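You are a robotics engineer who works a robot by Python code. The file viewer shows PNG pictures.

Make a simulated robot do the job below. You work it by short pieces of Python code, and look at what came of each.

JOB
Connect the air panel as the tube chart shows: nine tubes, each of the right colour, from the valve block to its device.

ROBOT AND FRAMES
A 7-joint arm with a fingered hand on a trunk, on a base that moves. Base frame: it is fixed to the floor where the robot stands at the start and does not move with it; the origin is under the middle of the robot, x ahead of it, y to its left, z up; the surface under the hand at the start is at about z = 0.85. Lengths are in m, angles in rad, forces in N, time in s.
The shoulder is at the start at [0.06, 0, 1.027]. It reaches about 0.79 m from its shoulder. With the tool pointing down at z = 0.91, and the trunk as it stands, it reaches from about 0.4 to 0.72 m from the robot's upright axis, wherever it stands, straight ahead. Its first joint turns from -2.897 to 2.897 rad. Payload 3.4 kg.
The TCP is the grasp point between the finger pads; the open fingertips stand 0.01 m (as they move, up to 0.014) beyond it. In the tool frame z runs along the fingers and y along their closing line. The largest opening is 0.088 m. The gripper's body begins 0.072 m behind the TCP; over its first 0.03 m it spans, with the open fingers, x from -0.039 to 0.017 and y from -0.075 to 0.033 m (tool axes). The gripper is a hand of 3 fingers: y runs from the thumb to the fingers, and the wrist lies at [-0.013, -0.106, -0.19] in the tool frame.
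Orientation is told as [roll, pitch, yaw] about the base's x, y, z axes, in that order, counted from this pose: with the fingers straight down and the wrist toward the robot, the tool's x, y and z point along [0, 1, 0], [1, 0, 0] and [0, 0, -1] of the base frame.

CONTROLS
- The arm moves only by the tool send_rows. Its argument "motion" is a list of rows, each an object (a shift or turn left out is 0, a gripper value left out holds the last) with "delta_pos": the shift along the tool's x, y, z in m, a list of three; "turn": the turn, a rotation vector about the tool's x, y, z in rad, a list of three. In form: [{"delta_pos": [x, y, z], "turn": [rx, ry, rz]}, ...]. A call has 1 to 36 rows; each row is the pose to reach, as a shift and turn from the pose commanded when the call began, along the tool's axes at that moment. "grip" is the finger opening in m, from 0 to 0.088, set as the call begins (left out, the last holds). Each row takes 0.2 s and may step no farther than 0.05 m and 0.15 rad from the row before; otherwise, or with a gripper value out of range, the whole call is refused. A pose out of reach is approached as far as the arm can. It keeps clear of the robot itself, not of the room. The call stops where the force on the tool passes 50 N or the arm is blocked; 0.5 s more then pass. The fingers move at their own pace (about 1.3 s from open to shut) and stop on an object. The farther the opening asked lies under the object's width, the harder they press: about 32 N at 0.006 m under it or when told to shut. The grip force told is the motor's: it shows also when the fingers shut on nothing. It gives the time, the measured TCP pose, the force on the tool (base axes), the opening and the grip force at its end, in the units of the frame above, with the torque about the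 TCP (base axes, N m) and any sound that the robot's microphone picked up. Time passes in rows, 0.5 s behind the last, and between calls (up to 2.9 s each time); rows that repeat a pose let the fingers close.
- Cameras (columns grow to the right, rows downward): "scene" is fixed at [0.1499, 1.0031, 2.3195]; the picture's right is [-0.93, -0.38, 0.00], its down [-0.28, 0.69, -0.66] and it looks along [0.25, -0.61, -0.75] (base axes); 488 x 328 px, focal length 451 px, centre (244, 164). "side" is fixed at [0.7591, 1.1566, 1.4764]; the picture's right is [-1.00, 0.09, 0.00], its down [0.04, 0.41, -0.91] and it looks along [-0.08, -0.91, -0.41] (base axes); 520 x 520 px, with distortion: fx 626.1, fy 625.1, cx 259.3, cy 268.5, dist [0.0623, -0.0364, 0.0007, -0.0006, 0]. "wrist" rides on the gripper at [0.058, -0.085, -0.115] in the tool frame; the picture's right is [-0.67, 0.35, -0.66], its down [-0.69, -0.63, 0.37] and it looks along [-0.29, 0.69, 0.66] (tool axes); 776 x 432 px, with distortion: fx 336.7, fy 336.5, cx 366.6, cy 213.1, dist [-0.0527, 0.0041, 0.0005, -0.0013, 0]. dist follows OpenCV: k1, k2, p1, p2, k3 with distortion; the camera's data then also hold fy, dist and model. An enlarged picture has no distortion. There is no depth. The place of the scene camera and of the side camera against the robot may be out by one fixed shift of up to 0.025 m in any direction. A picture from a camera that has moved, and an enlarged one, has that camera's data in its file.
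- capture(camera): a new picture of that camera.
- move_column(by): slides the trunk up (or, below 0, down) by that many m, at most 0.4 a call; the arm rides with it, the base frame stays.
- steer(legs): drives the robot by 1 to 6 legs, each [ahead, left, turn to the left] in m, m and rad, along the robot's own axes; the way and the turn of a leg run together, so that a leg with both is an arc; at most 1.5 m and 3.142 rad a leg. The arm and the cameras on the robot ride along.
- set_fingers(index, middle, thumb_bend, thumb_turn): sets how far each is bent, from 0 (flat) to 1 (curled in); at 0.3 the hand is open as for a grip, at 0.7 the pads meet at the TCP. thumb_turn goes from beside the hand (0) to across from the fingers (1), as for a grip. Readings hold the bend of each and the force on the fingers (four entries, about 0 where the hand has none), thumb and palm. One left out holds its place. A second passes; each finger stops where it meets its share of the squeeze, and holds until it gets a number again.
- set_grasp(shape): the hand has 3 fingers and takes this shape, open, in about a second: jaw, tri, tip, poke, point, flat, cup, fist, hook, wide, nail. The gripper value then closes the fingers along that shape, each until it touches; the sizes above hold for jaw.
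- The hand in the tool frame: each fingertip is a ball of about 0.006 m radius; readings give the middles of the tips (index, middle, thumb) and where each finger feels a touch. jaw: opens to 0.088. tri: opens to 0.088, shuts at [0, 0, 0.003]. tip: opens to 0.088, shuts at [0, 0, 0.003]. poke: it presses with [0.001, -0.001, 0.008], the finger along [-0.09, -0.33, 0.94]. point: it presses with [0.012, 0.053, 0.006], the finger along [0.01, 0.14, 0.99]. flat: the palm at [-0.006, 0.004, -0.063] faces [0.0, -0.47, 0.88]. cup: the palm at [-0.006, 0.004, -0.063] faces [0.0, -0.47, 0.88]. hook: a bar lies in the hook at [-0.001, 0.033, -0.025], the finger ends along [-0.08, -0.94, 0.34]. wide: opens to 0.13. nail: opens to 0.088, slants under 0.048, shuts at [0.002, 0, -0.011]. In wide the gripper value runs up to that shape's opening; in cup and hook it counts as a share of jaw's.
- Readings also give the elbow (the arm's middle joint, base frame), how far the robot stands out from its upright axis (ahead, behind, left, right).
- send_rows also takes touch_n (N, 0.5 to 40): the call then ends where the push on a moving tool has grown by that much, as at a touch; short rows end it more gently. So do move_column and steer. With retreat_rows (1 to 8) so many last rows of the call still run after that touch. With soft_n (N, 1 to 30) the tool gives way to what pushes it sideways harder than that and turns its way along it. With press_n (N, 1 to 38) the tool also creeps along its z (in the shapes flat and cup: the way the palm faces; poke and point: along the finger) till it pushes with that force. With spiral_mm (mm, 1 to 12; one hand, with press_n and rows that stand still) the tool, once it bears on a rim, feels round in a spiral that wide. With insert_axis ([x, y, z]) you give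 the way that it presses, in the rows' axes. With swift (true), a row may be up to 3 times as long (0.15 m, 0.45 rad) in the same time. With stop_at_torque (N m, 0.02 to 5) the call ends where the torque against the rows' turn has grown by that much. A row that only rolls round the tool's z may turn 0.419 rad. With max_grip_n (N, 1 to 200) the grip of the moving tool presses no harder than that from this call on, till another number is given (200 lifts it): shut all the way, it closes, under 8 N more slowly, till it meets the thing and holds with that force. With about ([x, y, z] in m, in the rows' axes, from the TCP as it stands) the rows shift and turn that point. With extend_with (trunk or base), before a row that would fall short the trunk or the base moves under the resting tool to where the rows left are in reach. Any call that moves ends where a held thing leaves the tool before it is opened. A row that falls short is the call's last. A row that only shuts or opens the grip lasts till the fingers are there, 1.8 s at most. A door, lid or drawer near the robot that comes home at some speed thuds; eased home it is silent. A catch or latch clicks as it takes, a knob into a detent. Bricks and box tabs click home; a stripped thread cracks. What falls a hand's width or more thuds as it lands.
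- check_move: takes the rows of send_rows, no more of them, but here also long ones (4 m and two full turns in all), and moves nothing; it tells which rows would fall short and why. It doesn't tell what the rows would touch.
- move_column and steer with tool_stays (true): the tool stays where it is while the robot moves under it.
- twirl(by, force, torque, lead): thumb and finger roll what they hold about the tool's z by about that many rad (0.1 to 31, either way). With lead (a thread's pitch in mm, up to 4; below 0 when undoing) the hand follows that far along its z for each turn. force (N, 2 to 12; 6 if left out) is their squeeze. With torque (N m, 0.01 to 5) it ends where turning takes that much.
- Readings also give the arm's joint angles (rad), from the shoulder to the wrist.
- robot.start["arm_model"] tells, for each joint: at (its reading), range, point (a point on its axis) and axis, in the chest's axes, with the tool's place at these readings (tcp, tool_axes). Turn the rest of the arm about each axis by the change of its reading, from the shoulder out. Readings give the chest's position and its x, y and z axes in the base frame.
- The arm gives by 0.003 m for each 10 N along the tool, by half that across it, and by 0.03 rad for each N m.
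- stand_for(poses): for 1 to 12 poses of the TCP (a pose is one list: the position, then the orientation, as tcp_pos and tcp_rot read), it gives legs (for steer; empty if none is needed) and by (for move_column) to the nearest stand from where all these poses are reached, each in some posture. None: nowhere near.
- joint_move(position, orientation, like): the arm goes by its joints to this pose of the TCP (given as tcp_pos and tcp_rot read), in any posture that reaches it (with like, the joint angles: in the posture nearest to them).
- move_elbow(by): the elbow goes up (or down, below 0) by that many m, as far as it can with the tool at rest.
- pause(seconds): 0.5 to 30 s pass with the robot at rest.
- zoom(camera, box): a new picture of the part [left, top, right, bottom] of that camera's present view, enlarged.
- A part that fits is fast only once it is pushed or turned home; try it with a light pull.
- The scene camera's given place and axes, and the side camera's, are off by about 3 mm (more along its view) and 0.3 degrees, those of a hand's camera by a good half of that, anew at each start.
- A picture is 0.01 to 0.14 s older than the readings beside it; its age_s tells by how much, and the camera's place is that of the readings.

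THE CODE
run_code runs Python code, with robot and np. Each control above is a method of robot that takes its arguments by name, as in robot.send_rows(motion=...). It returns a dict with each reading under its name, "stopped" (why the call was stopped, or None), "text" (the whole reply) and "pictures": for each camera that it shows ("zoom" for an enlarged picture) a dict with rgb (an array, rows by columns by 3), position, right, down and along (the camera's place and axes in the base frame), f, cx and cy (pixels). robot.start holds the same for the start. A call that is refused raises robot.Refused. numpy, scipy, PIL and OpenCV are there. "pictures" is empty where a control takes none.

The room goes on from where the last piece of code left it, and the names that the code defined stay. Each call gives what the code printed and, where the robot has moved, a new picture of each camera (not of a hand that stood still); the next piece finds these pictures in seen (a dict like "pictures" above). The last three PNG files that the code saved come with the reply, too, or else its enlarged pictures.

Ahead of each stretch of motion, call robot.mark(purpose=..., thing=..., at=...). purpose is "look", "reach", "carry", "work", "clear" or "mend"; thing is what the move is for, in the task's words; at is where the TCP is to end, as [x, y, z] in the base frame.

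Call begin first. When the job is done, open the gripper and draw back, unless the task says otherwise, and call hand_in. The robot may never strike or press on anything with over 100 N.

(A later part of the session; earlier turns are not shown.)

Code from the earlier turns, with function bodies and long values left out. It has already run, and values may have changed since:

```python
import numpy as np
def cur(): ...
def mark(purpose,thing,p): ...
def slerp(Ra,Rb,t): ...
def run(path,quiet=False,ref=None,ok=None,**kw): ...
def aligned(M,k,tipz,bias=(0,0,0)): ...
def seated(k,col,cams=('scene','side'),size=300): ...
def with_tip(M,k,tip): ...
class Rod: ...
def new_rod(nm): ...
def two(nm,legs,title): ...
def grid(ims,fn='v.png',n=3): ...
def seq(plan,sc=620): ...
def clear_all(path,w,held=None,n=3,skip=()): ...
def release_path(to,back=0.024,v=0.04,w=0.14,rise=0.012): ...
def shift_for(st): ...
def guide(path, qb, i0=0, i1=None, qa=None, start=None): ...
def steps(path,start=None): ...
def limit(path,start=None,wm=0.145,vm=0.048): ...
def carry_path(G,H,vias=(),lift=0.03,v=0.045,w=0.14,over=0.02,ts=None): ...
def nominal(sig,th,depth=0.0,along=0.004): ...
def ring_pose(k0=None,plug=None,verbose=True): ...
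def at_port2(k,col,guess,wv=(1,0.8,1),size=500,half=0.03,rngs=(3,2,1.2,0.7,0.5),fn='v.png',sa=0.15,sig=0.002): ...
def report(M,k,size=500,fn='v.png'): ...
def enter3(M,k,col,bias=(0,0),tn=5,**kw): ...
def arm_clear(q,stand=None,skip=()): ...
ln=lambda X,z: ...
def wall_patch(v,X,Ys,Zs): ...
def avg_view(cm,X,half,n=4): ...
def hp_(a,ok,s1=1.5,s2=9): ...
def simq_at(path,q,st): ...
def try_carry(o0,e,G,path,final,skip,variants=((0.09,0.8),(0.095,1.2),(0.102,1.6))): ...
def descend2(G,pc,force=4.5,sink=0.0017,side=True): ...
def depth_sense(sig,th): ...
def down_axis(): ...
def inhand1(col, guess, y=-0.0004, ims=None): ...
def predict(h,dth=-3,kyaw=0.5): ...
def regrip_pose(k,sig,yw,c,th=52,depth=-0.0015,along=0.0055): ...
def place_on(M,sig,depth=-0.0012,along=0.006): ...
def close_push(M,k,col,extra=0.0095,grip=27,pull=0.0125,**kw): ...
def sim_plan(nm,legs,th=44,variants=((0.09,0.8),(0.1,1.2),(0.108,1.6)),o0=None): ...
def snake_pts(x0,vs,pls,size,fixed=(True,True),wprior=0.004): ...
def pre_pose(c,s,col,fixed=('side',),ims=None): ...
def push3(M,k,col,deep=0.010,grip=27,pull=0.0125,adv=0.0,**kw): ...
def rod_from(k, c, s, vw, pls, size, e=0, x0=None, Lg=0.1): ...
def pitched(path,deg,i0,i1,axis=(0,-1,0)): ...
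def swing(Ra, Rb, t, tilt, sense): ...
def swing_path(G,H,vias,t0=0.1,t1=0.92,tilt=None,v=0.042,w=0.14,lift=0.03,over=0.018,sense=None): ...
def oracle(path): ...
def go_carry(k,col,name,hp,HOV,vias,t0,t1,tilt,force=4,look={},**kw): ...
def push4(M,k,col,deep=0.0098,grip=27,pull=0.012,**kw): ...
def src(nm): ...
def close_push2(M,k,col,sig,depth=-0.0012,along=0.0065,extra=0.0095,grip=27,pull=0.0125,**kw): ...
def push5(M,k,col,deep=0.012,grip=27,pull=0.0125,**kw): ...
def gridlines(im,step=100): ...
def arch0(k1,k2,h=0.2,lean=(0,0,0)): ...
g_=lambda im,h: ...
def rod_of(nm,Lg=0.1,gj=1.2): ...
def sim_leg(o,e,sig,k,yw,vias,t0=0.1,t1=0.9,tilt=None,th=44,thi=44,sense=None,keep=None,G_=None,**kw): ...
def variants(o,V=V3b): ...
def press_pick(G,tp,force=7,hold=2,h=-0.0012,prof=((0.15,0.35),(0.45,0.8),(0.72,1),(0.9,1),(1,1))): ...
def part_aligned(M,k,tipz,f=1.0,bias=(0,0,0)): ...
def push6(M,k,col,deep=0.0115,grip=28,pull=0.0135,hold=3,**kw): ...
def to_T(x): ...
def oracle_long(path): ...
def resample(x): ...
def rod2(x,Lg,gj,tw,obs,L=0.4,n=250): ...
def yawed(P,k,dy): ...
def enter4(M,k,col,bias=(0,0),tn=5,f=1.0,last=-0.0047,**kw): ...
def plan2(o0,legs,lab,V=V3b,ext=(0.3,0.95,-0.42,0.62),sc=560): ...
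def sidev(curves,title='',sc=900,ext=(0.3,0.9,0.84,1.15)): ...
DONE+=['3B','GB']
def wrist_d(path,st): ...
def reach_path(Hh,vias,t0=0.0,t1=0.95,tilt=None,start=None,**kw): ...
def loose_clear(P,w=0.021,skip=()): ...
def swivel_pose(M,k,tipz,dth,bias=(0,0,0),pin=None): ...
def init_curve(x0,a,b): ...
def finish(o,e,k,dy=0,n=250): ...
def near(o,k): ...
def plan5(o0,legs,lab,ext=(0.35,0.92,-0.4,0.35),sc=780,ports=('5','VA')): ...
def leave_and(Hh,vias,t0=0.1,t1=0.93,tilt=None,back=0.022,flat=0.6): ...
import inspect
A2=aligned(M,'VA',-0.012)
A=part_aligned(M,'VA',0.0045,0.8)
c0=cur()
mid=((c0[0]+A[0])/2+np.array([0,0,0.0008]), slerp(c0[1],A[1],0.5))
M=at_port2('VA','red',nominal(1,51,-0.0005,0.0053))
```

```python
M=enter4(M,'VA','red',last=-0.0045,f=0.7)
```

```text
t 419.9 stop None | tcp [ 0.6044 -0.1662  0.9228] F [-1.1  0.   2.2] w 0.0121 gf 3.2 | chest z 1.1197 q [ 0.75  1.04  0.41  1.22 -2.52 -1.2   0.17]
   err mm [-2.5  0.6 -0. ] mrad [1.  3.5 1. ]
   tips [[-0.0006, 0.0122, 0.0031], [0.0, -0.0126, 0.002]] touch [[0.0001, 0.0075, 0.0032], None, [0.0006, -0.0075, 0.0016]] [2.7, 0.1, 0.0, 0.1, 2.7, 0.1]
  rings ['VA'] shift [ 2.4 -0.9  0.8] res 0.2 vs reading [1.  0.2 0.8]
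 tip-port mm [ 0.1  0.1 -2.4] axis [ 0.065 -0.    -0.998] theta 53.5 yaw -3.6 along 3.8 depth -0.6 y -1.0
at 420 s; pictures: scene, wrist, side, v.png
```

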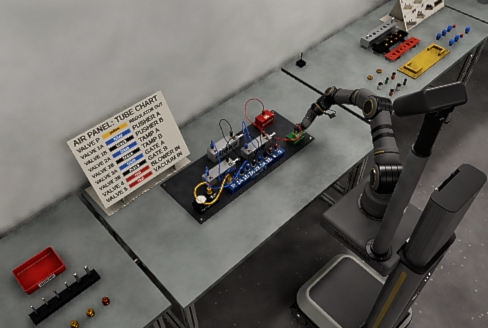

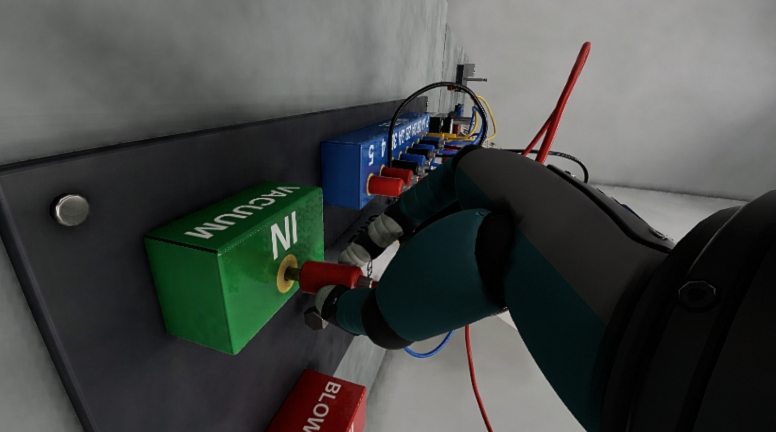

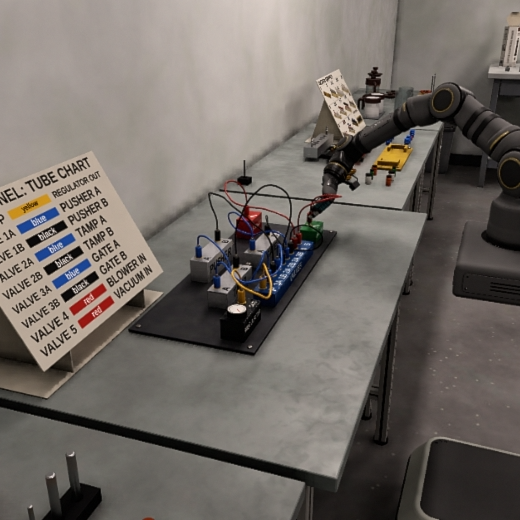

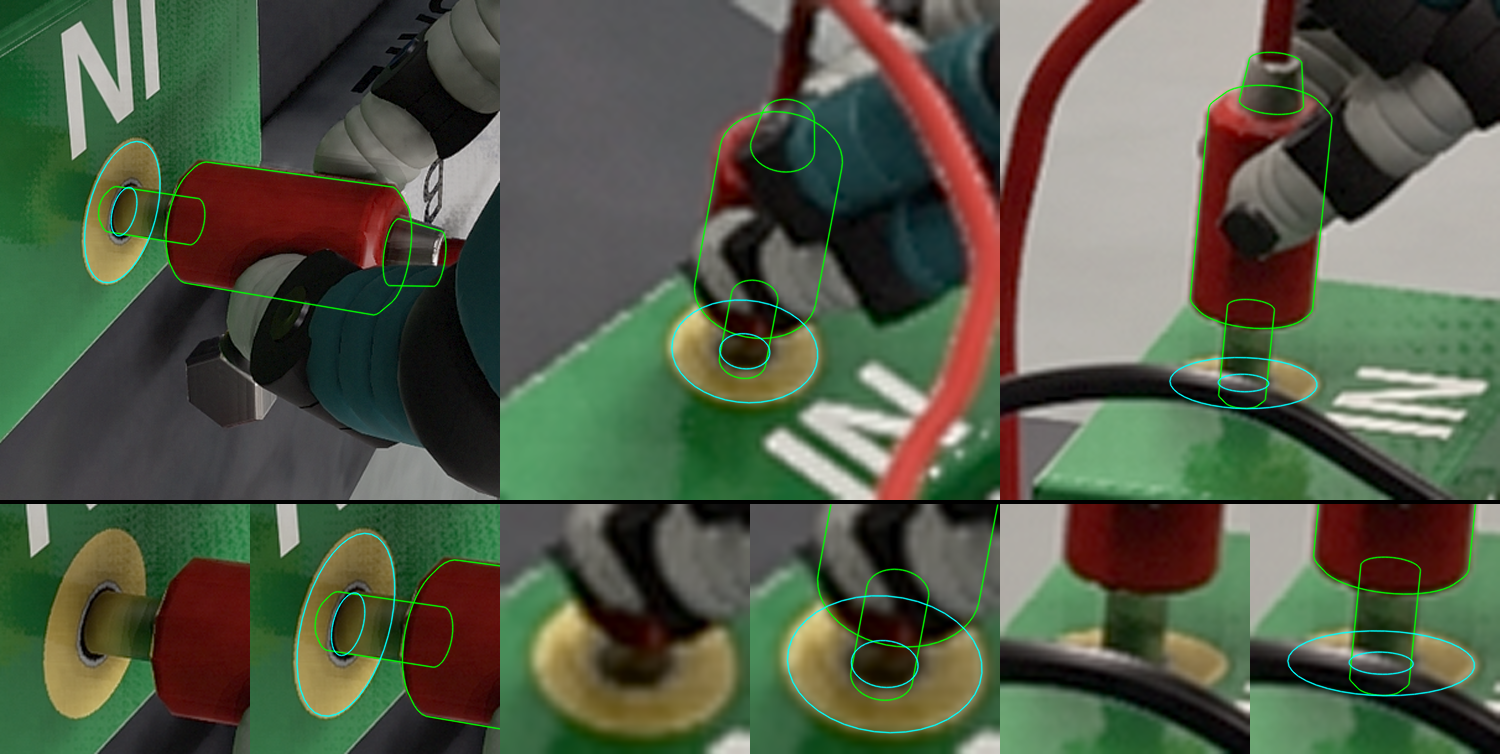

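```python
import dis
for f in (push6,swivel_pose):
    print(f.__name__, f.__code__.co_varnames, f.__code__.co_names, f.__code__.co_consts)
print(cur())
for d in (0,-4,4,-8):
    S=swivel_pose(M,'VA',-0.003,d); print(d,S[0],np.degrees(np.arcsin(-S[1][2,2])))
print(aligned(M,'VA',-0.003))
```

```text
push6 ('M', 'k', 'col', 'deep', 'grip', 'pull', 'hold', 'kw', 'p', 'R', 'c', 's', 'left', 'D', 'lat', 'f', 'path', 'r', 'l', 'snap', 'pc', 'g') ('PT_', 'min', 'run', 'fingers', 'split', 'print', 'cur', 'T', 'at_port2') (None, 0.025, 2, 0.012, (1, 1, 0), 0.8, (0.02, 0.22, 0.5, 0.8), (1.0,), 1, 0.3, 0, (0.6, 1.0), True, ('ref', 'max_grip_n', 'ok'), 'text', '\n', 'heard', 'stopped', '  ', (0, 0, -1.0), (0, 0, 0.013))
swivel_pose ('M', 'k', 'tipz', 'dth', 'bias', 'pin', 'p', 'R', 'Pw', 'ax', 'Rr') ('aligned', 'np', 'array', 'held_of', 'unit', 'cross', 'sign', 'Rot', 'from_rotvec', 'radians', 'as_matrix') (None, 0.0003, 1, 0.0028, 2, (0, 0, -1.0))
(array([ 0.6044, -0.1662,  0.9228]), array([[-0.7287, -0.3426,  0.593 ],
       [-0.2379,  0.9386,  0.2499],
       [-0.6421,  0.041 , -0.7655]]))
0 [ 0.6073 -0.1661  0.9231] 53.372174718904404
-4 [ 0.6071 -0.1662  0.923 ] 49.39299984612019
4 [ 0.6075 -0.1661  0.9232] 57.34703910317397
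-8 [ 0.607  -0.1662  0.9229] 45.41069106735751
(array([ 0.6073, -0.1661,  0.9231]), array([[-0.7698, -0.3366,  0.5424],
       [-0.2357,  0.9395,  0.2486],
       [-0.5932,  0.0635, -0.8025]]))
at 420 s; pictures: none, as the robot has not moved
```

```python
snap,M=push6(with_tip(M,'VA',(0,0,-2.5)),'VA','red',deep=0.0112,pull=0.013); print(snap)
```

```text
t 422.1 stop None | tcp [ 0.6055 -0.1681  0.9121] F [-2.  -2.7 -6.6] w 0.0085 gf 27.9 | chest z 1.1194 q [ 0.7   1.05  0.33  1.2  -2.46 -1.22  0.13]
   err mm [-1.2 -2.  -3.8] mrad [-1.3  5.5  1. ]
   tips [[0.0005, 0.0098, 0.0035], [-0.0038, -0.0094, 0.0015]] touch [[-0.0003, 0.0079, 0.0027], None, [-0.0029, -0.0059, 0.0022]] [24.0, 0.1, 0.1, 0.0, 23.2, 0.0]
   ['heard: snap']
  reg poor 0.58  rings [] shift [ 1.  -0.   0.7] res None vs reading [-1.   0.  -0.7]
 tip-port mm [ -1.3   0.  -12.3] axis [-0.058 -0.027 -0.998] theta 46.6 yaw -2.7 along 1.3 depth 3.1 y 0.7
['heard: snap']
at 422 s; pictures: scene, wrist, side, v.png
```

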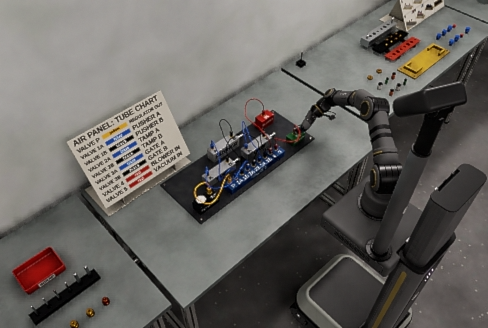

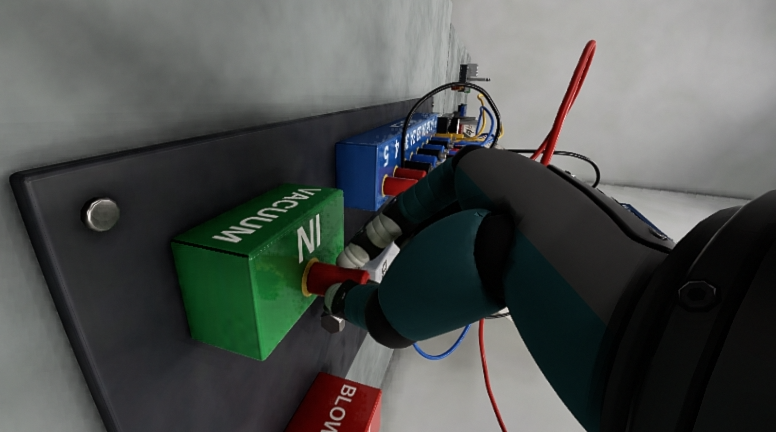

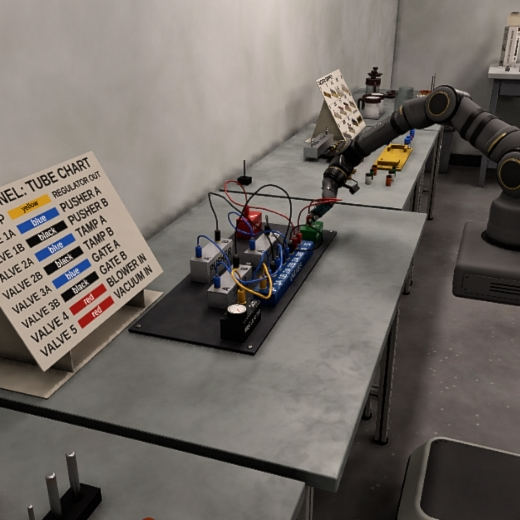

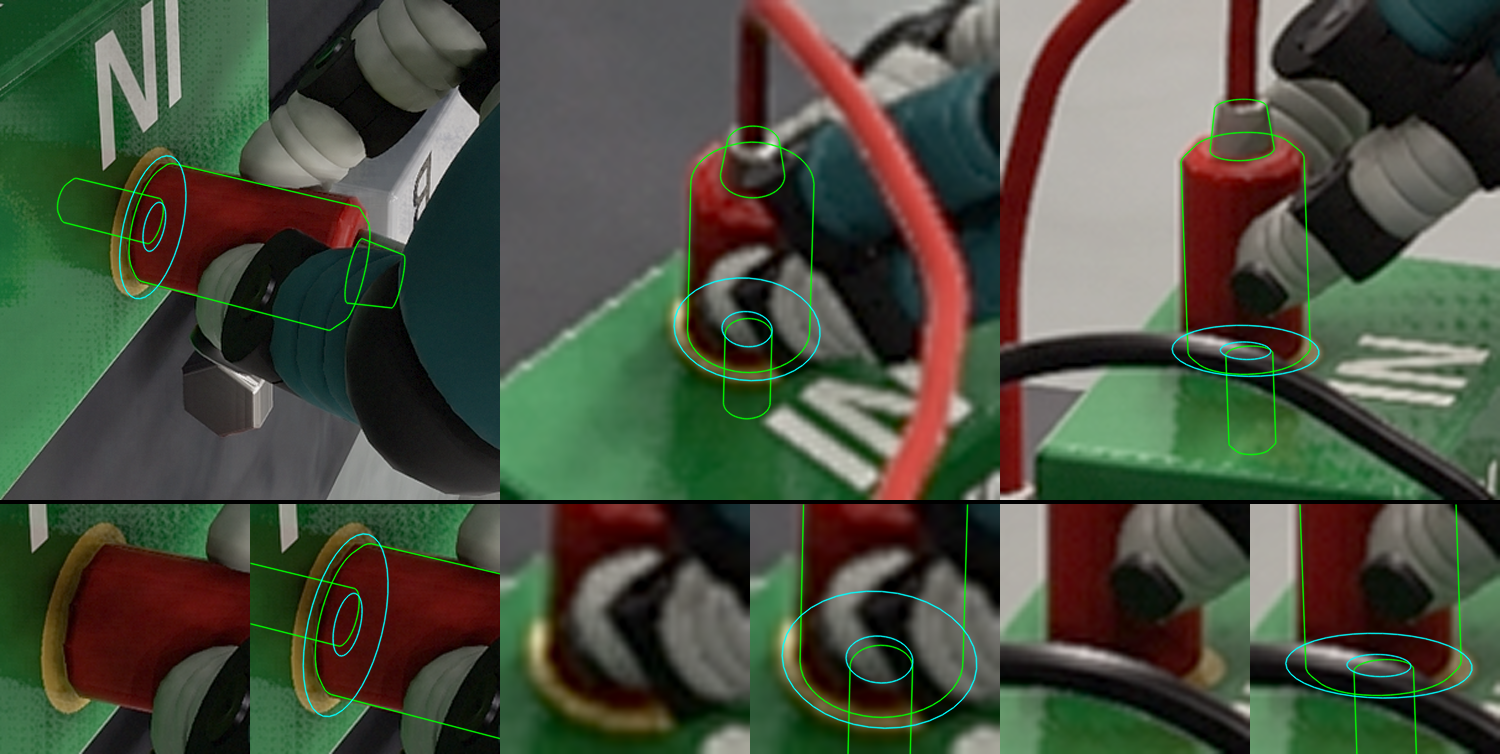

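```python
DONE.append('VA')
from PIL import Image
a=robot.zoom(camera='side',box=[270,150,380,260])['pictures']['zoom']['rgb']
b=robot.zoom(camera='scene',box=[255,85,335,165])['pictures']['zoom']['rgb']
a=Image.fromarray(a).resize((800,800)); b=Image.fromarray(b).resize((800,int(800*b.shape[0]/b.shape[1])))
im=Image.new('RGB',(1600,800)); im.paste(a,(0,0)); im.paste(b,(800,0)); im.save('v.png')
print(len(DONE),DONE)
```

```text
18 ['REG', 'P', 'PA', '1A', 'PB', '1B', '2A', 'TA', 'TB', '2B', 'GA', '3A', '3B', 'GB', '4', 'BL', '5', 'VA']
at 422 s; pictures: v.png
```

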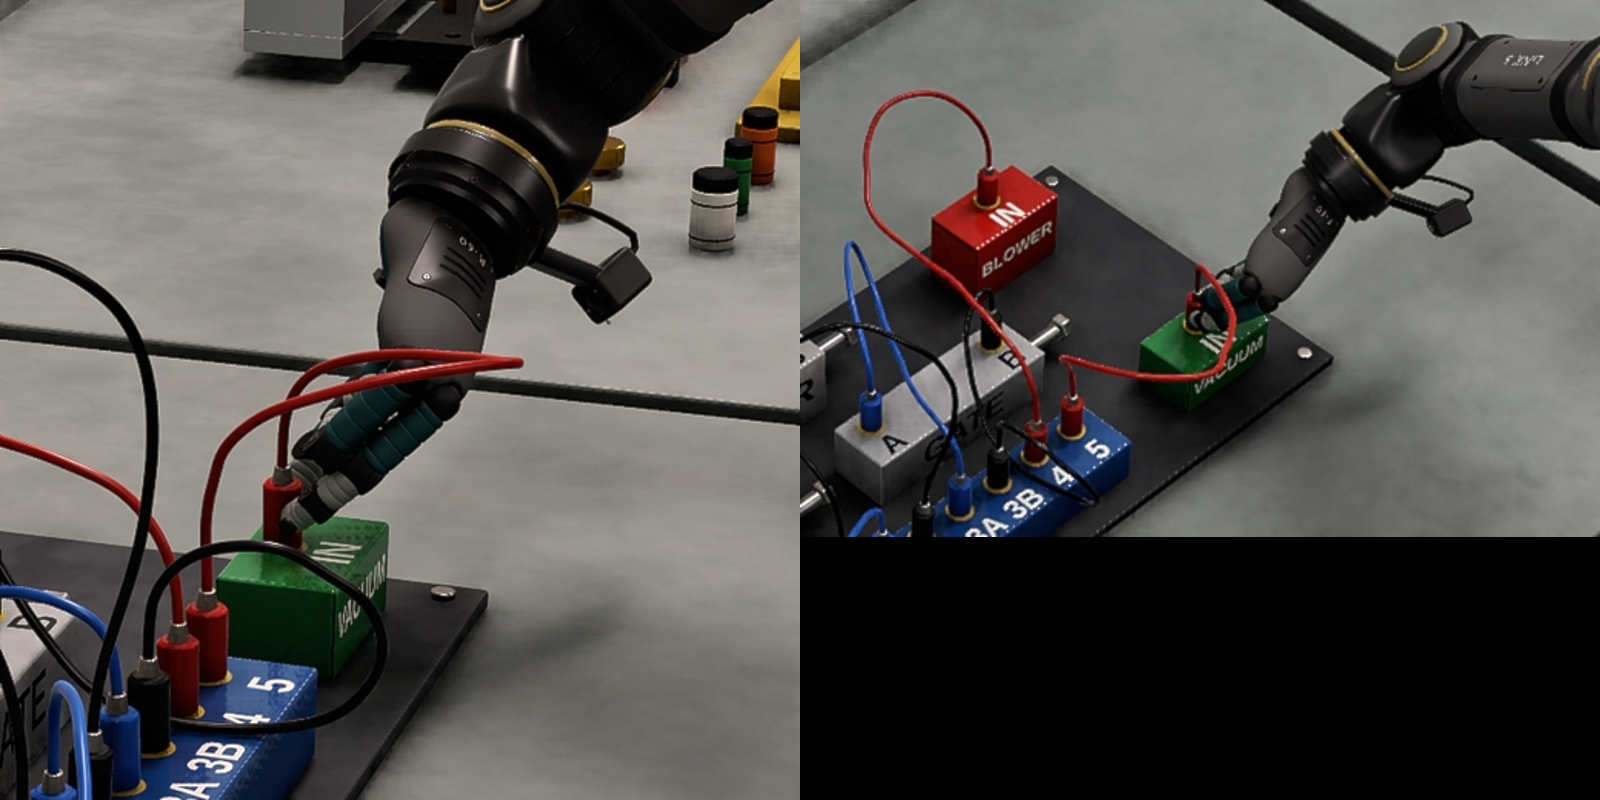

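```python
p,R=cur()
END=(np.array([0.50,-0.265,1.04]),R)
pathE=leave_and(END,[(0.565,-0.205,0.955)])
for P_ in pathE: print(np.round(P_[0],3))
print(oracle(pathE))
try: print(clear_all(pathE[1:],0.021))
except Exception as e: print('err',e)
try: print(wrist_d(pathE,(0.037,-0.058)))
except Exception as e: print('err',e)
```

```text
[ 0.605 -0.168  0.913]
[ 0.6   -0.171  0.918]
[ 0.59  -0.176  0.93 ]
[ 0.572 -0.196  0.949]
[ 0.551 -0.218  0.976]
[ 0.531 -0.236  1.005]
[ 0.515 -0.251  1.03 ]
[ 0.505 -0.26   1.043]
[ 0.5   -0.265  1.04 ]
every row is in reach
([('plugVA', 4, 'tip', 0), ('vac', 14, 'tip', 0), ('plate', 53, 'tip', 0)], ('tube', 'red2', 106.3, 'middle', 0))
[0.5115 0.5076 0.5014 0.496  0.4917 0.4895 0.4902 0.4914 0.4907]
at 422 s; pictures: scene, wrist, side
```

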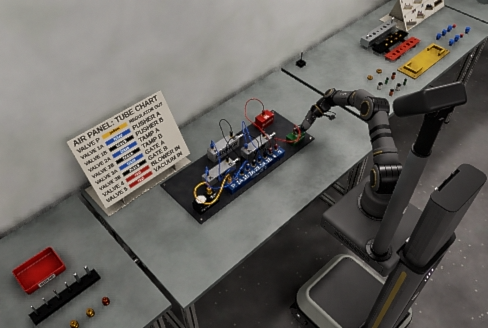

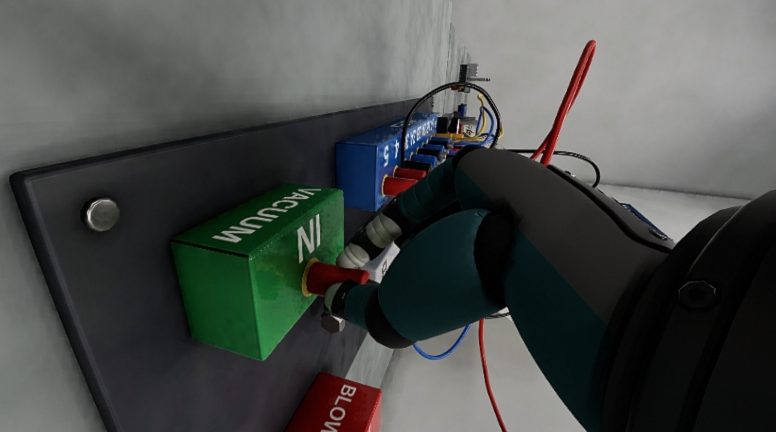

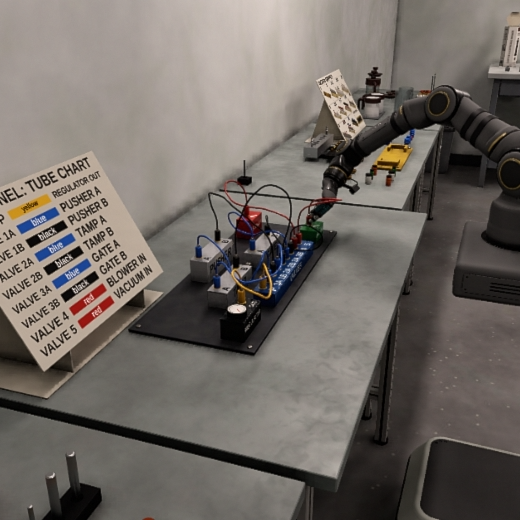

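```python
pathE[-1]=(np.array([0.501,-0.264,1.048]),pathE[-1][1])
mark('clear','red tube at VACUUM IN',pathE[-1][0]); r=run(pathE,grip=0.04)
```

```text
t 424.2 stop None | tcp [ 0.4996 -0.2637  1.0489] F [-0.4  0.2 -0.4] w 0.0407 gf 0.1 | chest z 1.1184 q [ 0.99  0.69  0.3   1.35 -2.48 -1.57  0.1 ]
   err mm [-1.4  0.3  0.9] mrad [-0.4 -7.6  0.7]
at 424 s; pictures: scene, wrist, side
```

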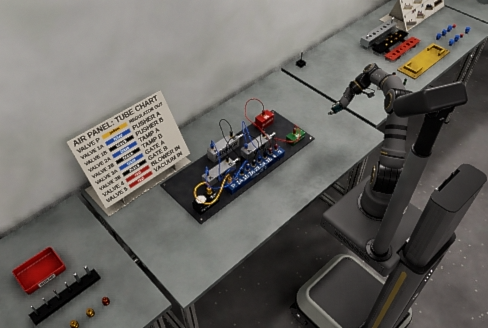

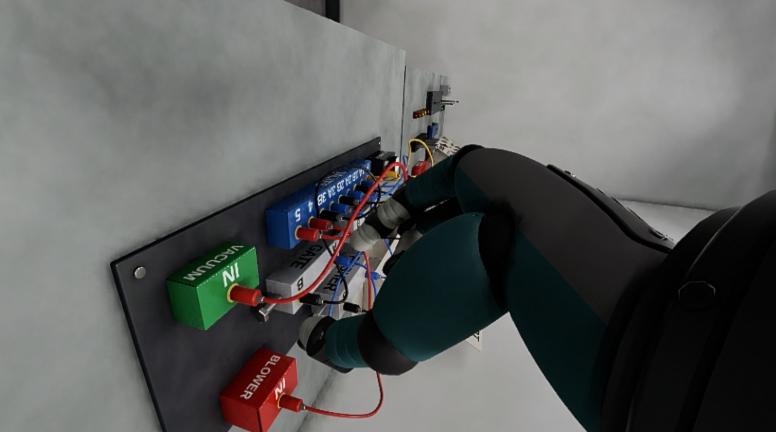

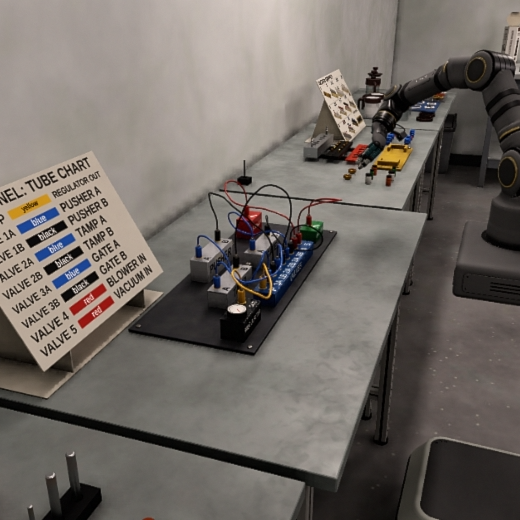

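```python
def zz(cam,box,w):
    a=robot.zoom(camera=cam,box=box)['pictures']['zoom']['rgb']
    return Image.fromarray(a).resize((w,int(w*a.shape[0]/a.shape[1])),Image.LANCZOS)
zz('scene',[180,90,315,225],1300).save('a.png')
zz('side',[180,170,350,340],1300).save('b.png')
zz('scene',[60,85,200,205],900).save('c.png')
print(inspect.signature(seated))
```

```text
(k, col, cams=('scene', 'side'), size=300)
at 424 s; pictures: a.png, b.png, c.png
```

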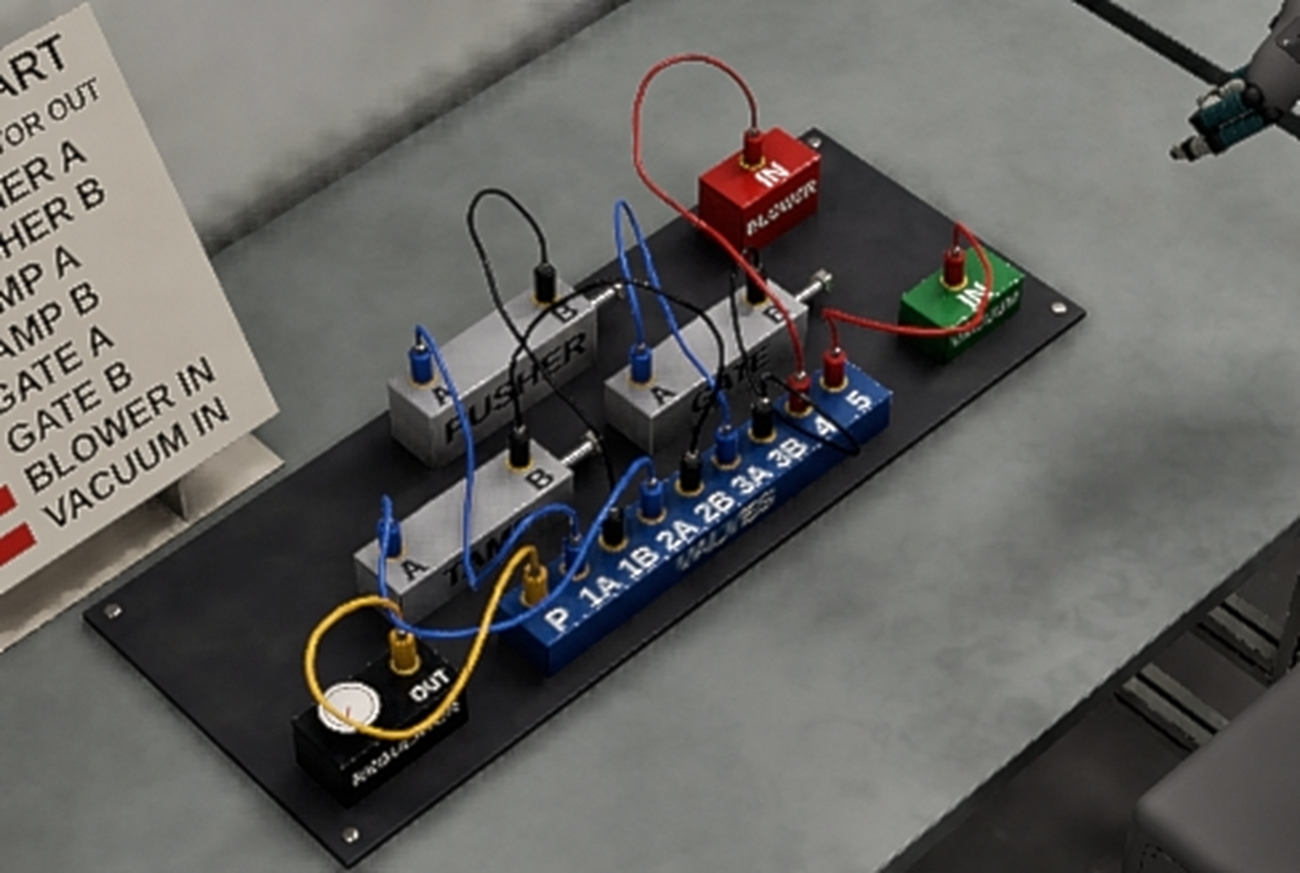

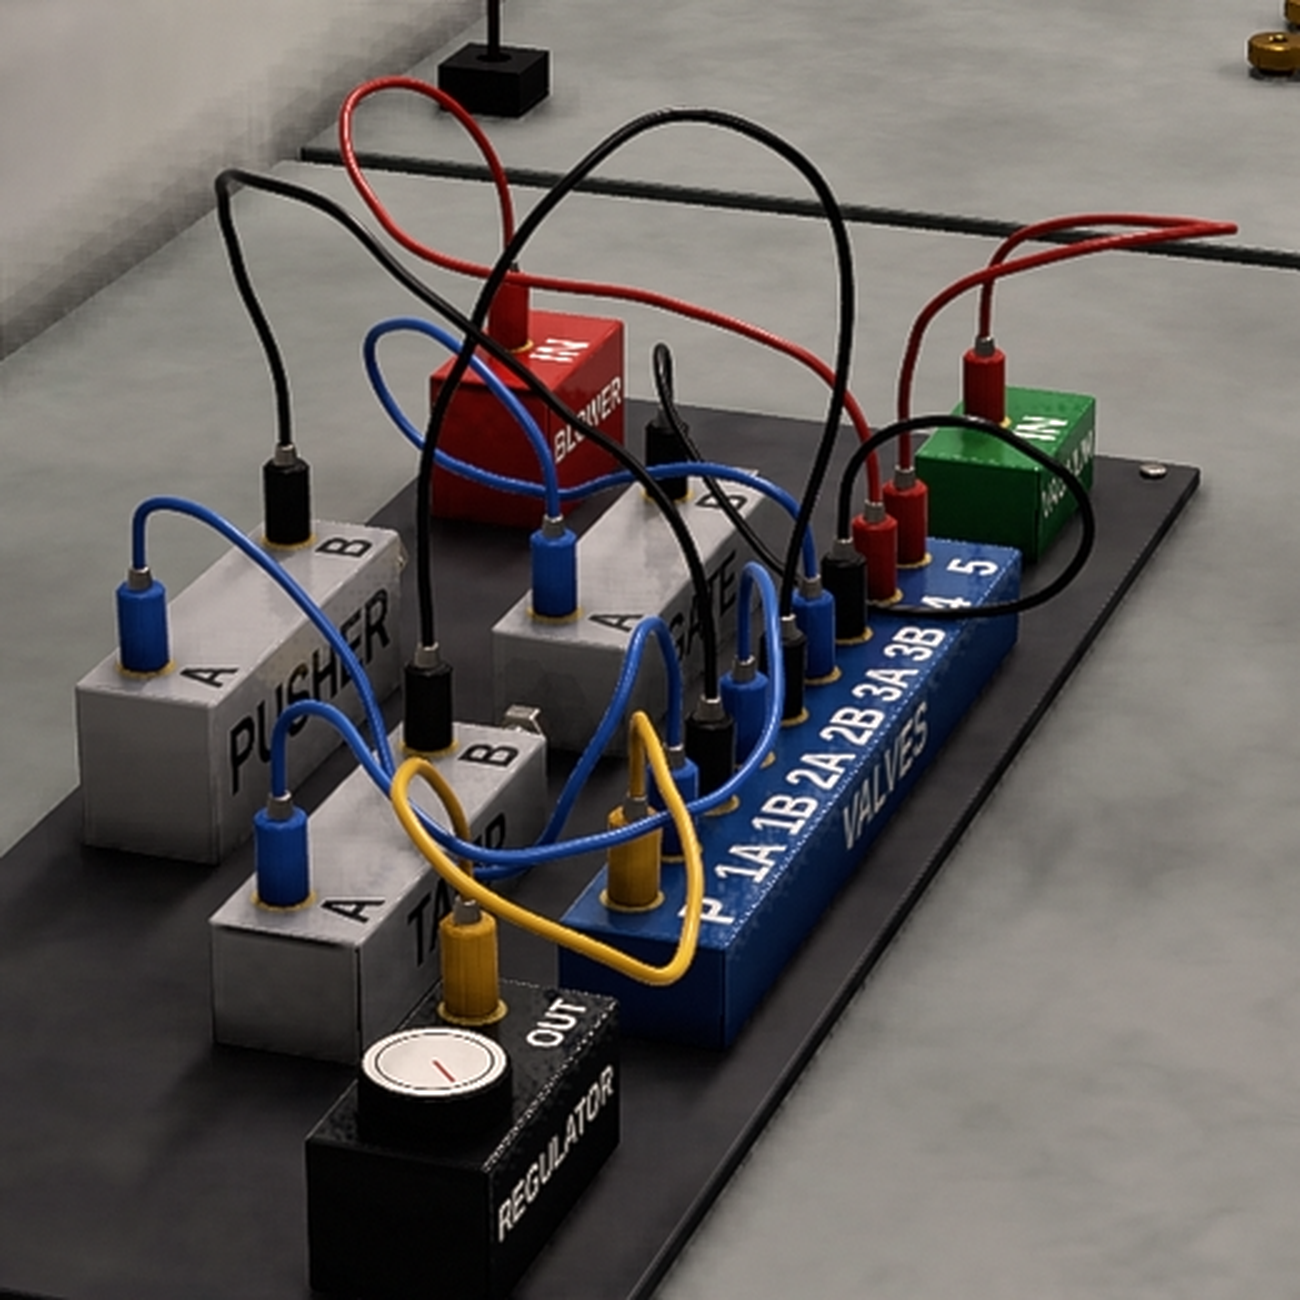

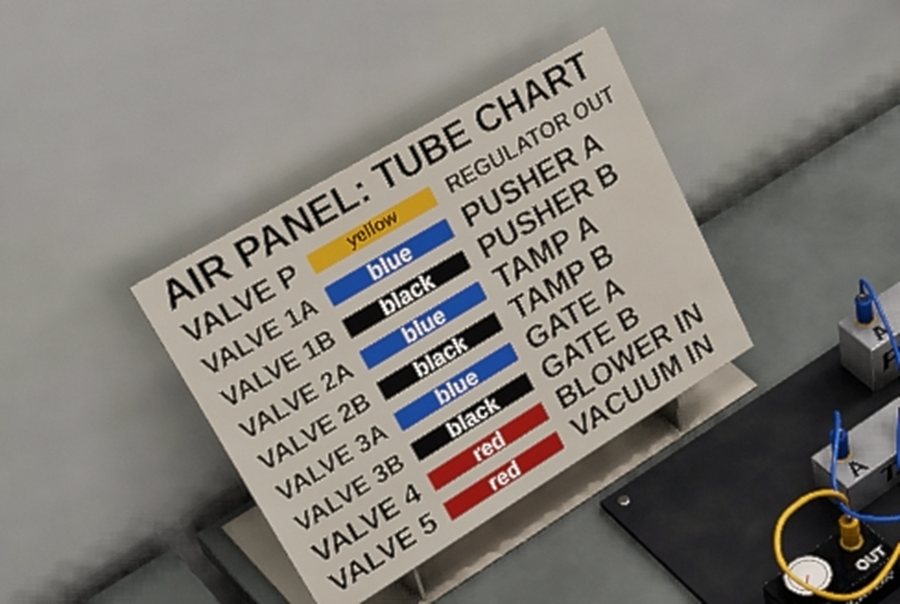

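```python
cols={'REG':'yellow','P':'yellow','PA':'blue','1A':'blue','PB':'black','1B':'black','2A':'blue','TA':'blue','TB':'black','2B':'black','GA':'blue','3A':'blue','3B':'black','GB':'black','4':'red','BL':'red','5':'red','VA':'red'}
from PIL import ImageDraw
out=[]
for k,c in cols.items():
    r_=seated(k,c)
    out.append((k,r_))
print(type(out[0][1]), [type(x) for x in out[0][1]] if isinstance(out[0][1],(list,tuple)) else '')
def toim(x):
    return x if isinstance(x,Image.Image) else Image.fromarray(np.asarray(x))
for ci,fn in ((0,'a.png'),(1,'b.png')):
    sheet=Image.new('RGB',(1800,900))
    for i,(k,r_) in enumerate(out):
        im=toim(r_[ci]).resize((300,300)).copy(); ImageDraw.Draw(im).text((4,4),k,fill=(255,0,255))
        sheet.paste(im,((i%6)*300,(i//6)*300))
    sheet.save(fn)
```

```text
REG centre-seat mm [0.1 0.1 0.4] [ 0.04 -0.04 -1.  ]
P centre-seat mm [-0.3  0.4  0.3] [ 0.   -0.06 -1.  ]
PA centre-seat mm [0.2 0.3 0.6] [ 0.03 -0.07 -1.  ]
1A centre-seat mm [-0.3 -0.6  1.1] [ 0.04 -0.02 -1.  ]
PB centre-seat mm [ 0.2 -0.3  0.4] [ 0.04 -0.05 -1.  ]
1B centre-seat mm [ 0.3 -0.5  0.6] [ 0.03 -0.05 -1.  ]
2A centre-seat mm [ 0.1 -0.3  0.7] [ 0.02 -0.03 -1.  ]
TA centre-seat mm [-0.1  0.5  0.5] [ 0.   -0.01 -1.  ]
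TB centre-seat mm [-0.2 -0.2  0.7] [ 0.05 -0.04 -1.  ]
2B centre-seat mm [-0.5 -0.7  0.5] [ 0.08 -0.03 -1.  ]
GA centre-seat mm [ 0.4 -0.2  0.9] [-0.   -0.04 -1.  ]
3A centre-seat mm [ 0.3 -0.2  0.7] [-0.01 -0.   -1.  ]
3B centre-seat mm [ 0.4 -0.5  0.2] [ 0.04 -0.06 -1.  ]
GB centre-seat mm [0.  0.1 0.2] [ 0.05 -0.06 -1.  ]
4 centre-seat mm [ 0.4 -0.3  0.4] [ 0.03 -0.08 -1.  ]
BL centre-seat mm [-0.2 -0.5 -0.4] [ 0.05 -0.04 -1.  ]
5 centre-seat mm [ 0.2 -0.   0.2] [ 0.03 -0.05 -1.  ]
VA centre-seat mm [0.7 0.2 0. ] [ 0.02 -0.11 -0.99]
<class 'list'> [<class 'numpy.ndarray'>, <class 'numpy.ndarray'>]
at 424 s; pictures: a.png, b.png
```

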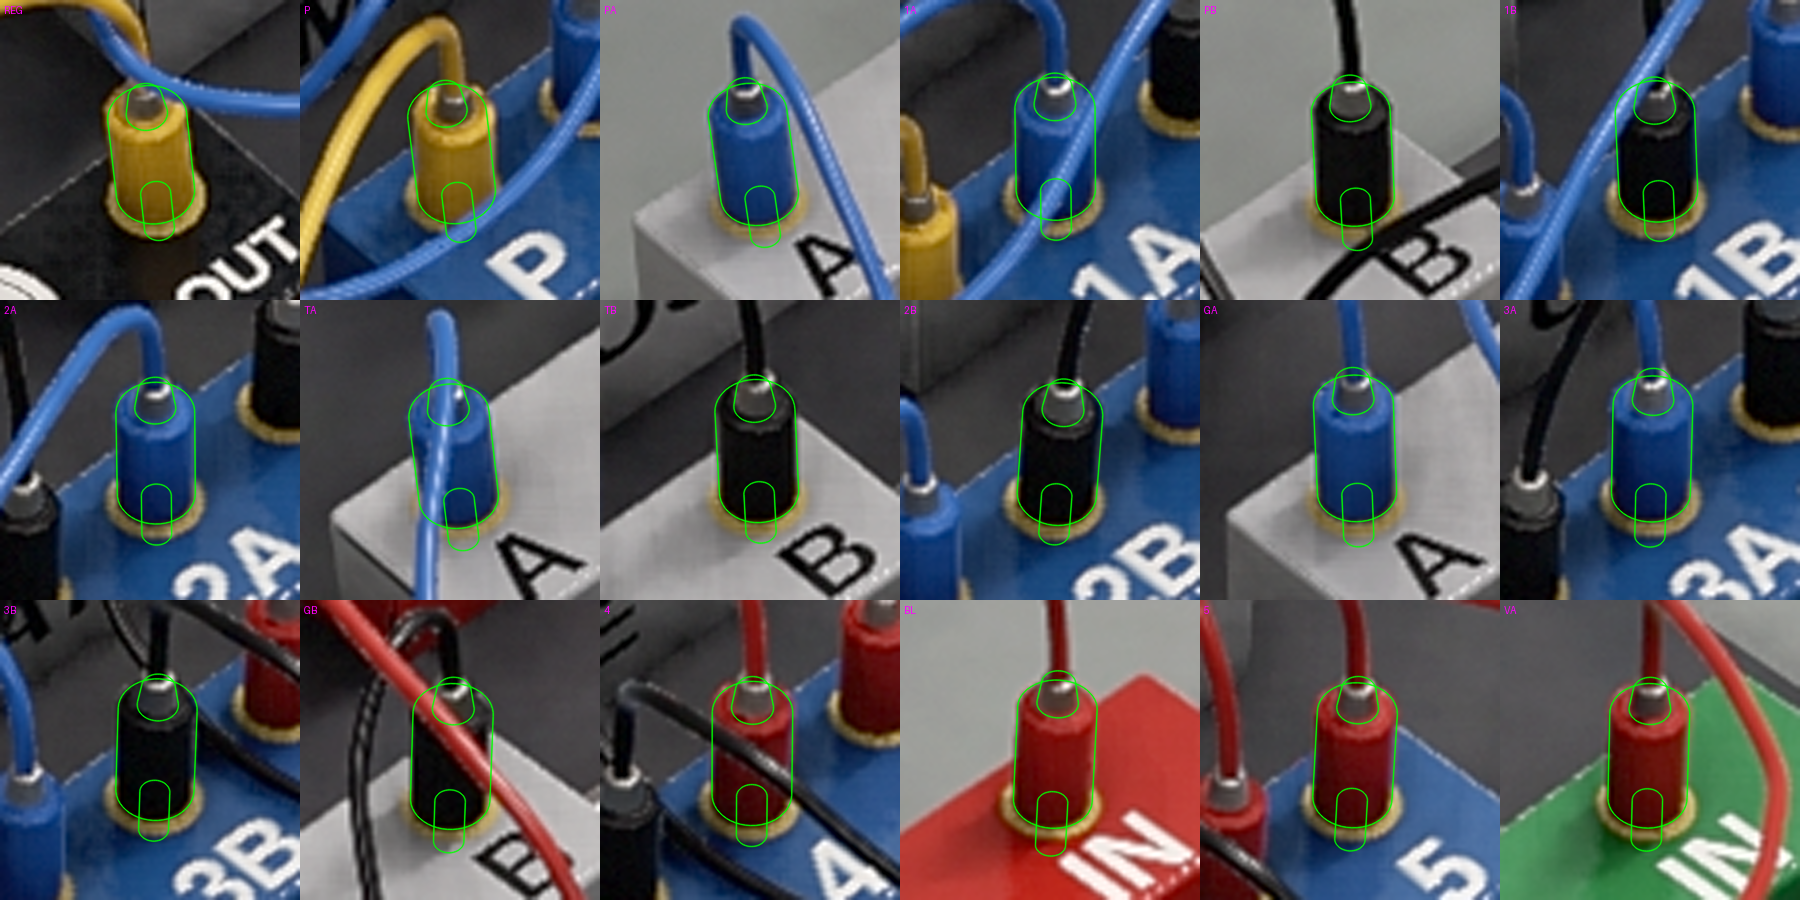

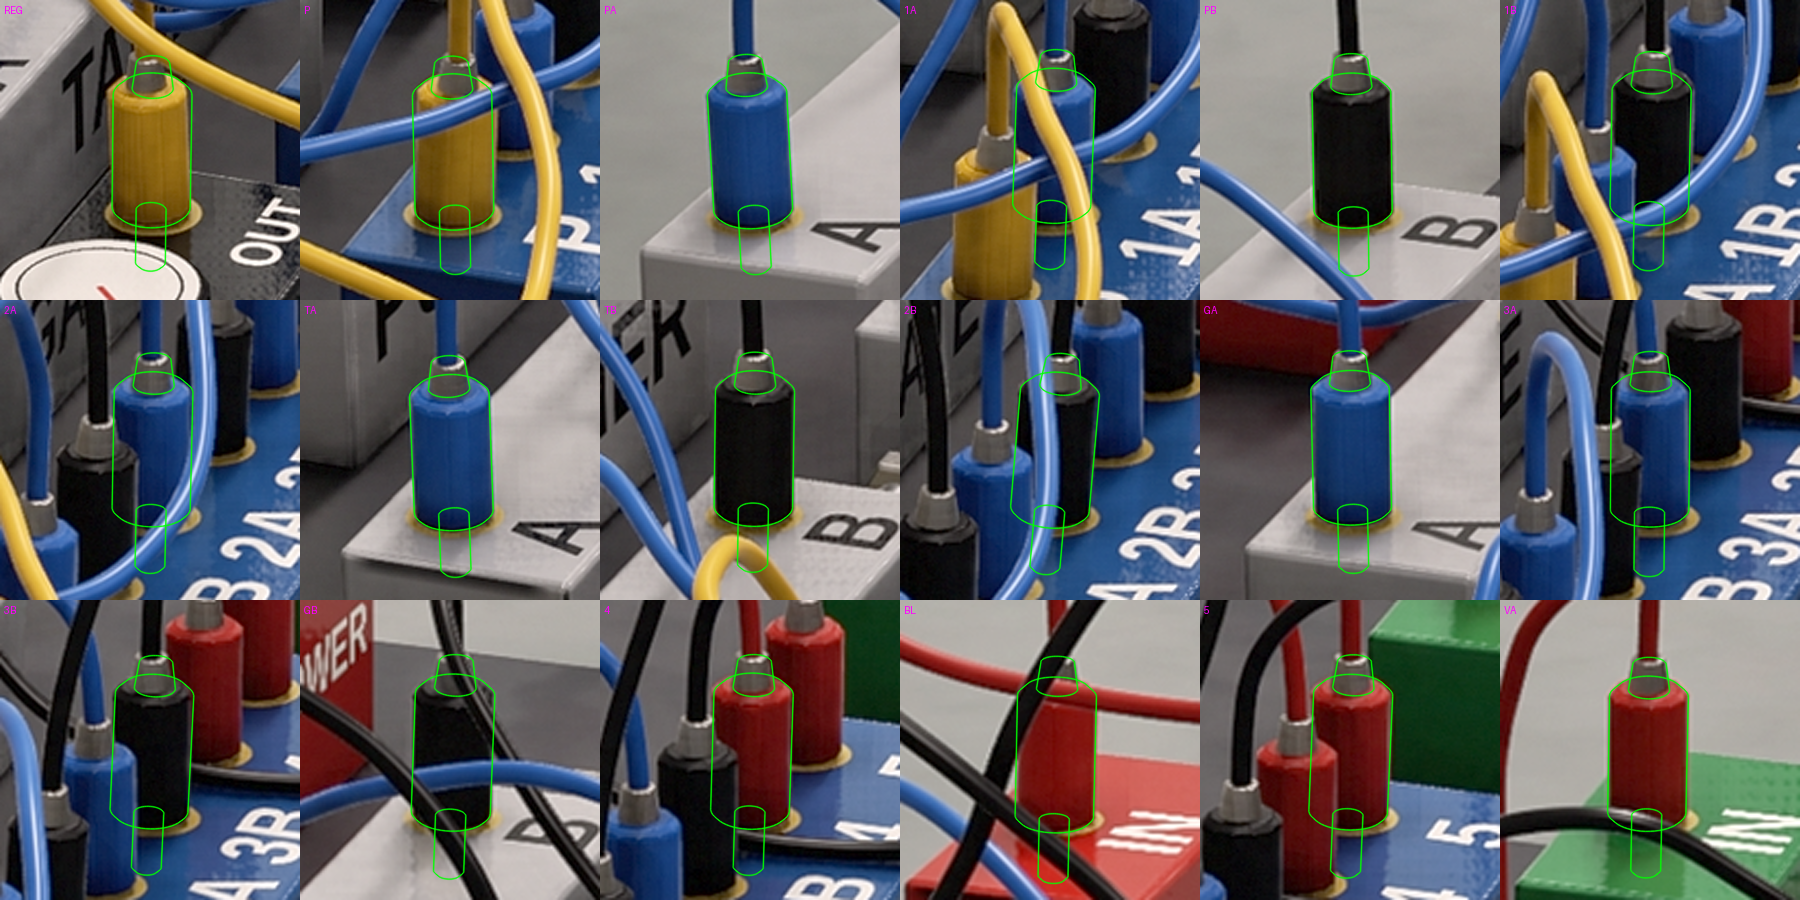

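```python
s0=robot.start['pictures']
sc=robot.capture(camera='scene')['pictures']['scene']['rgb']; sd=robot.capture(camera='side')['pictures']['side']['rgb']
A_=np.hstack([s0['scene']['rgb'],sc]); B_=np.hstack([s0['side']['rgb'],sd])
Image.fromarray(A_).resize((1952,656),Image.LANCZOS).save('a.png')
Image.fromarray(B_).resize((1820,910),Image.LANCZOS).save('b.png')
```

```text
at 424 s; pictures: a.png, b.png
```

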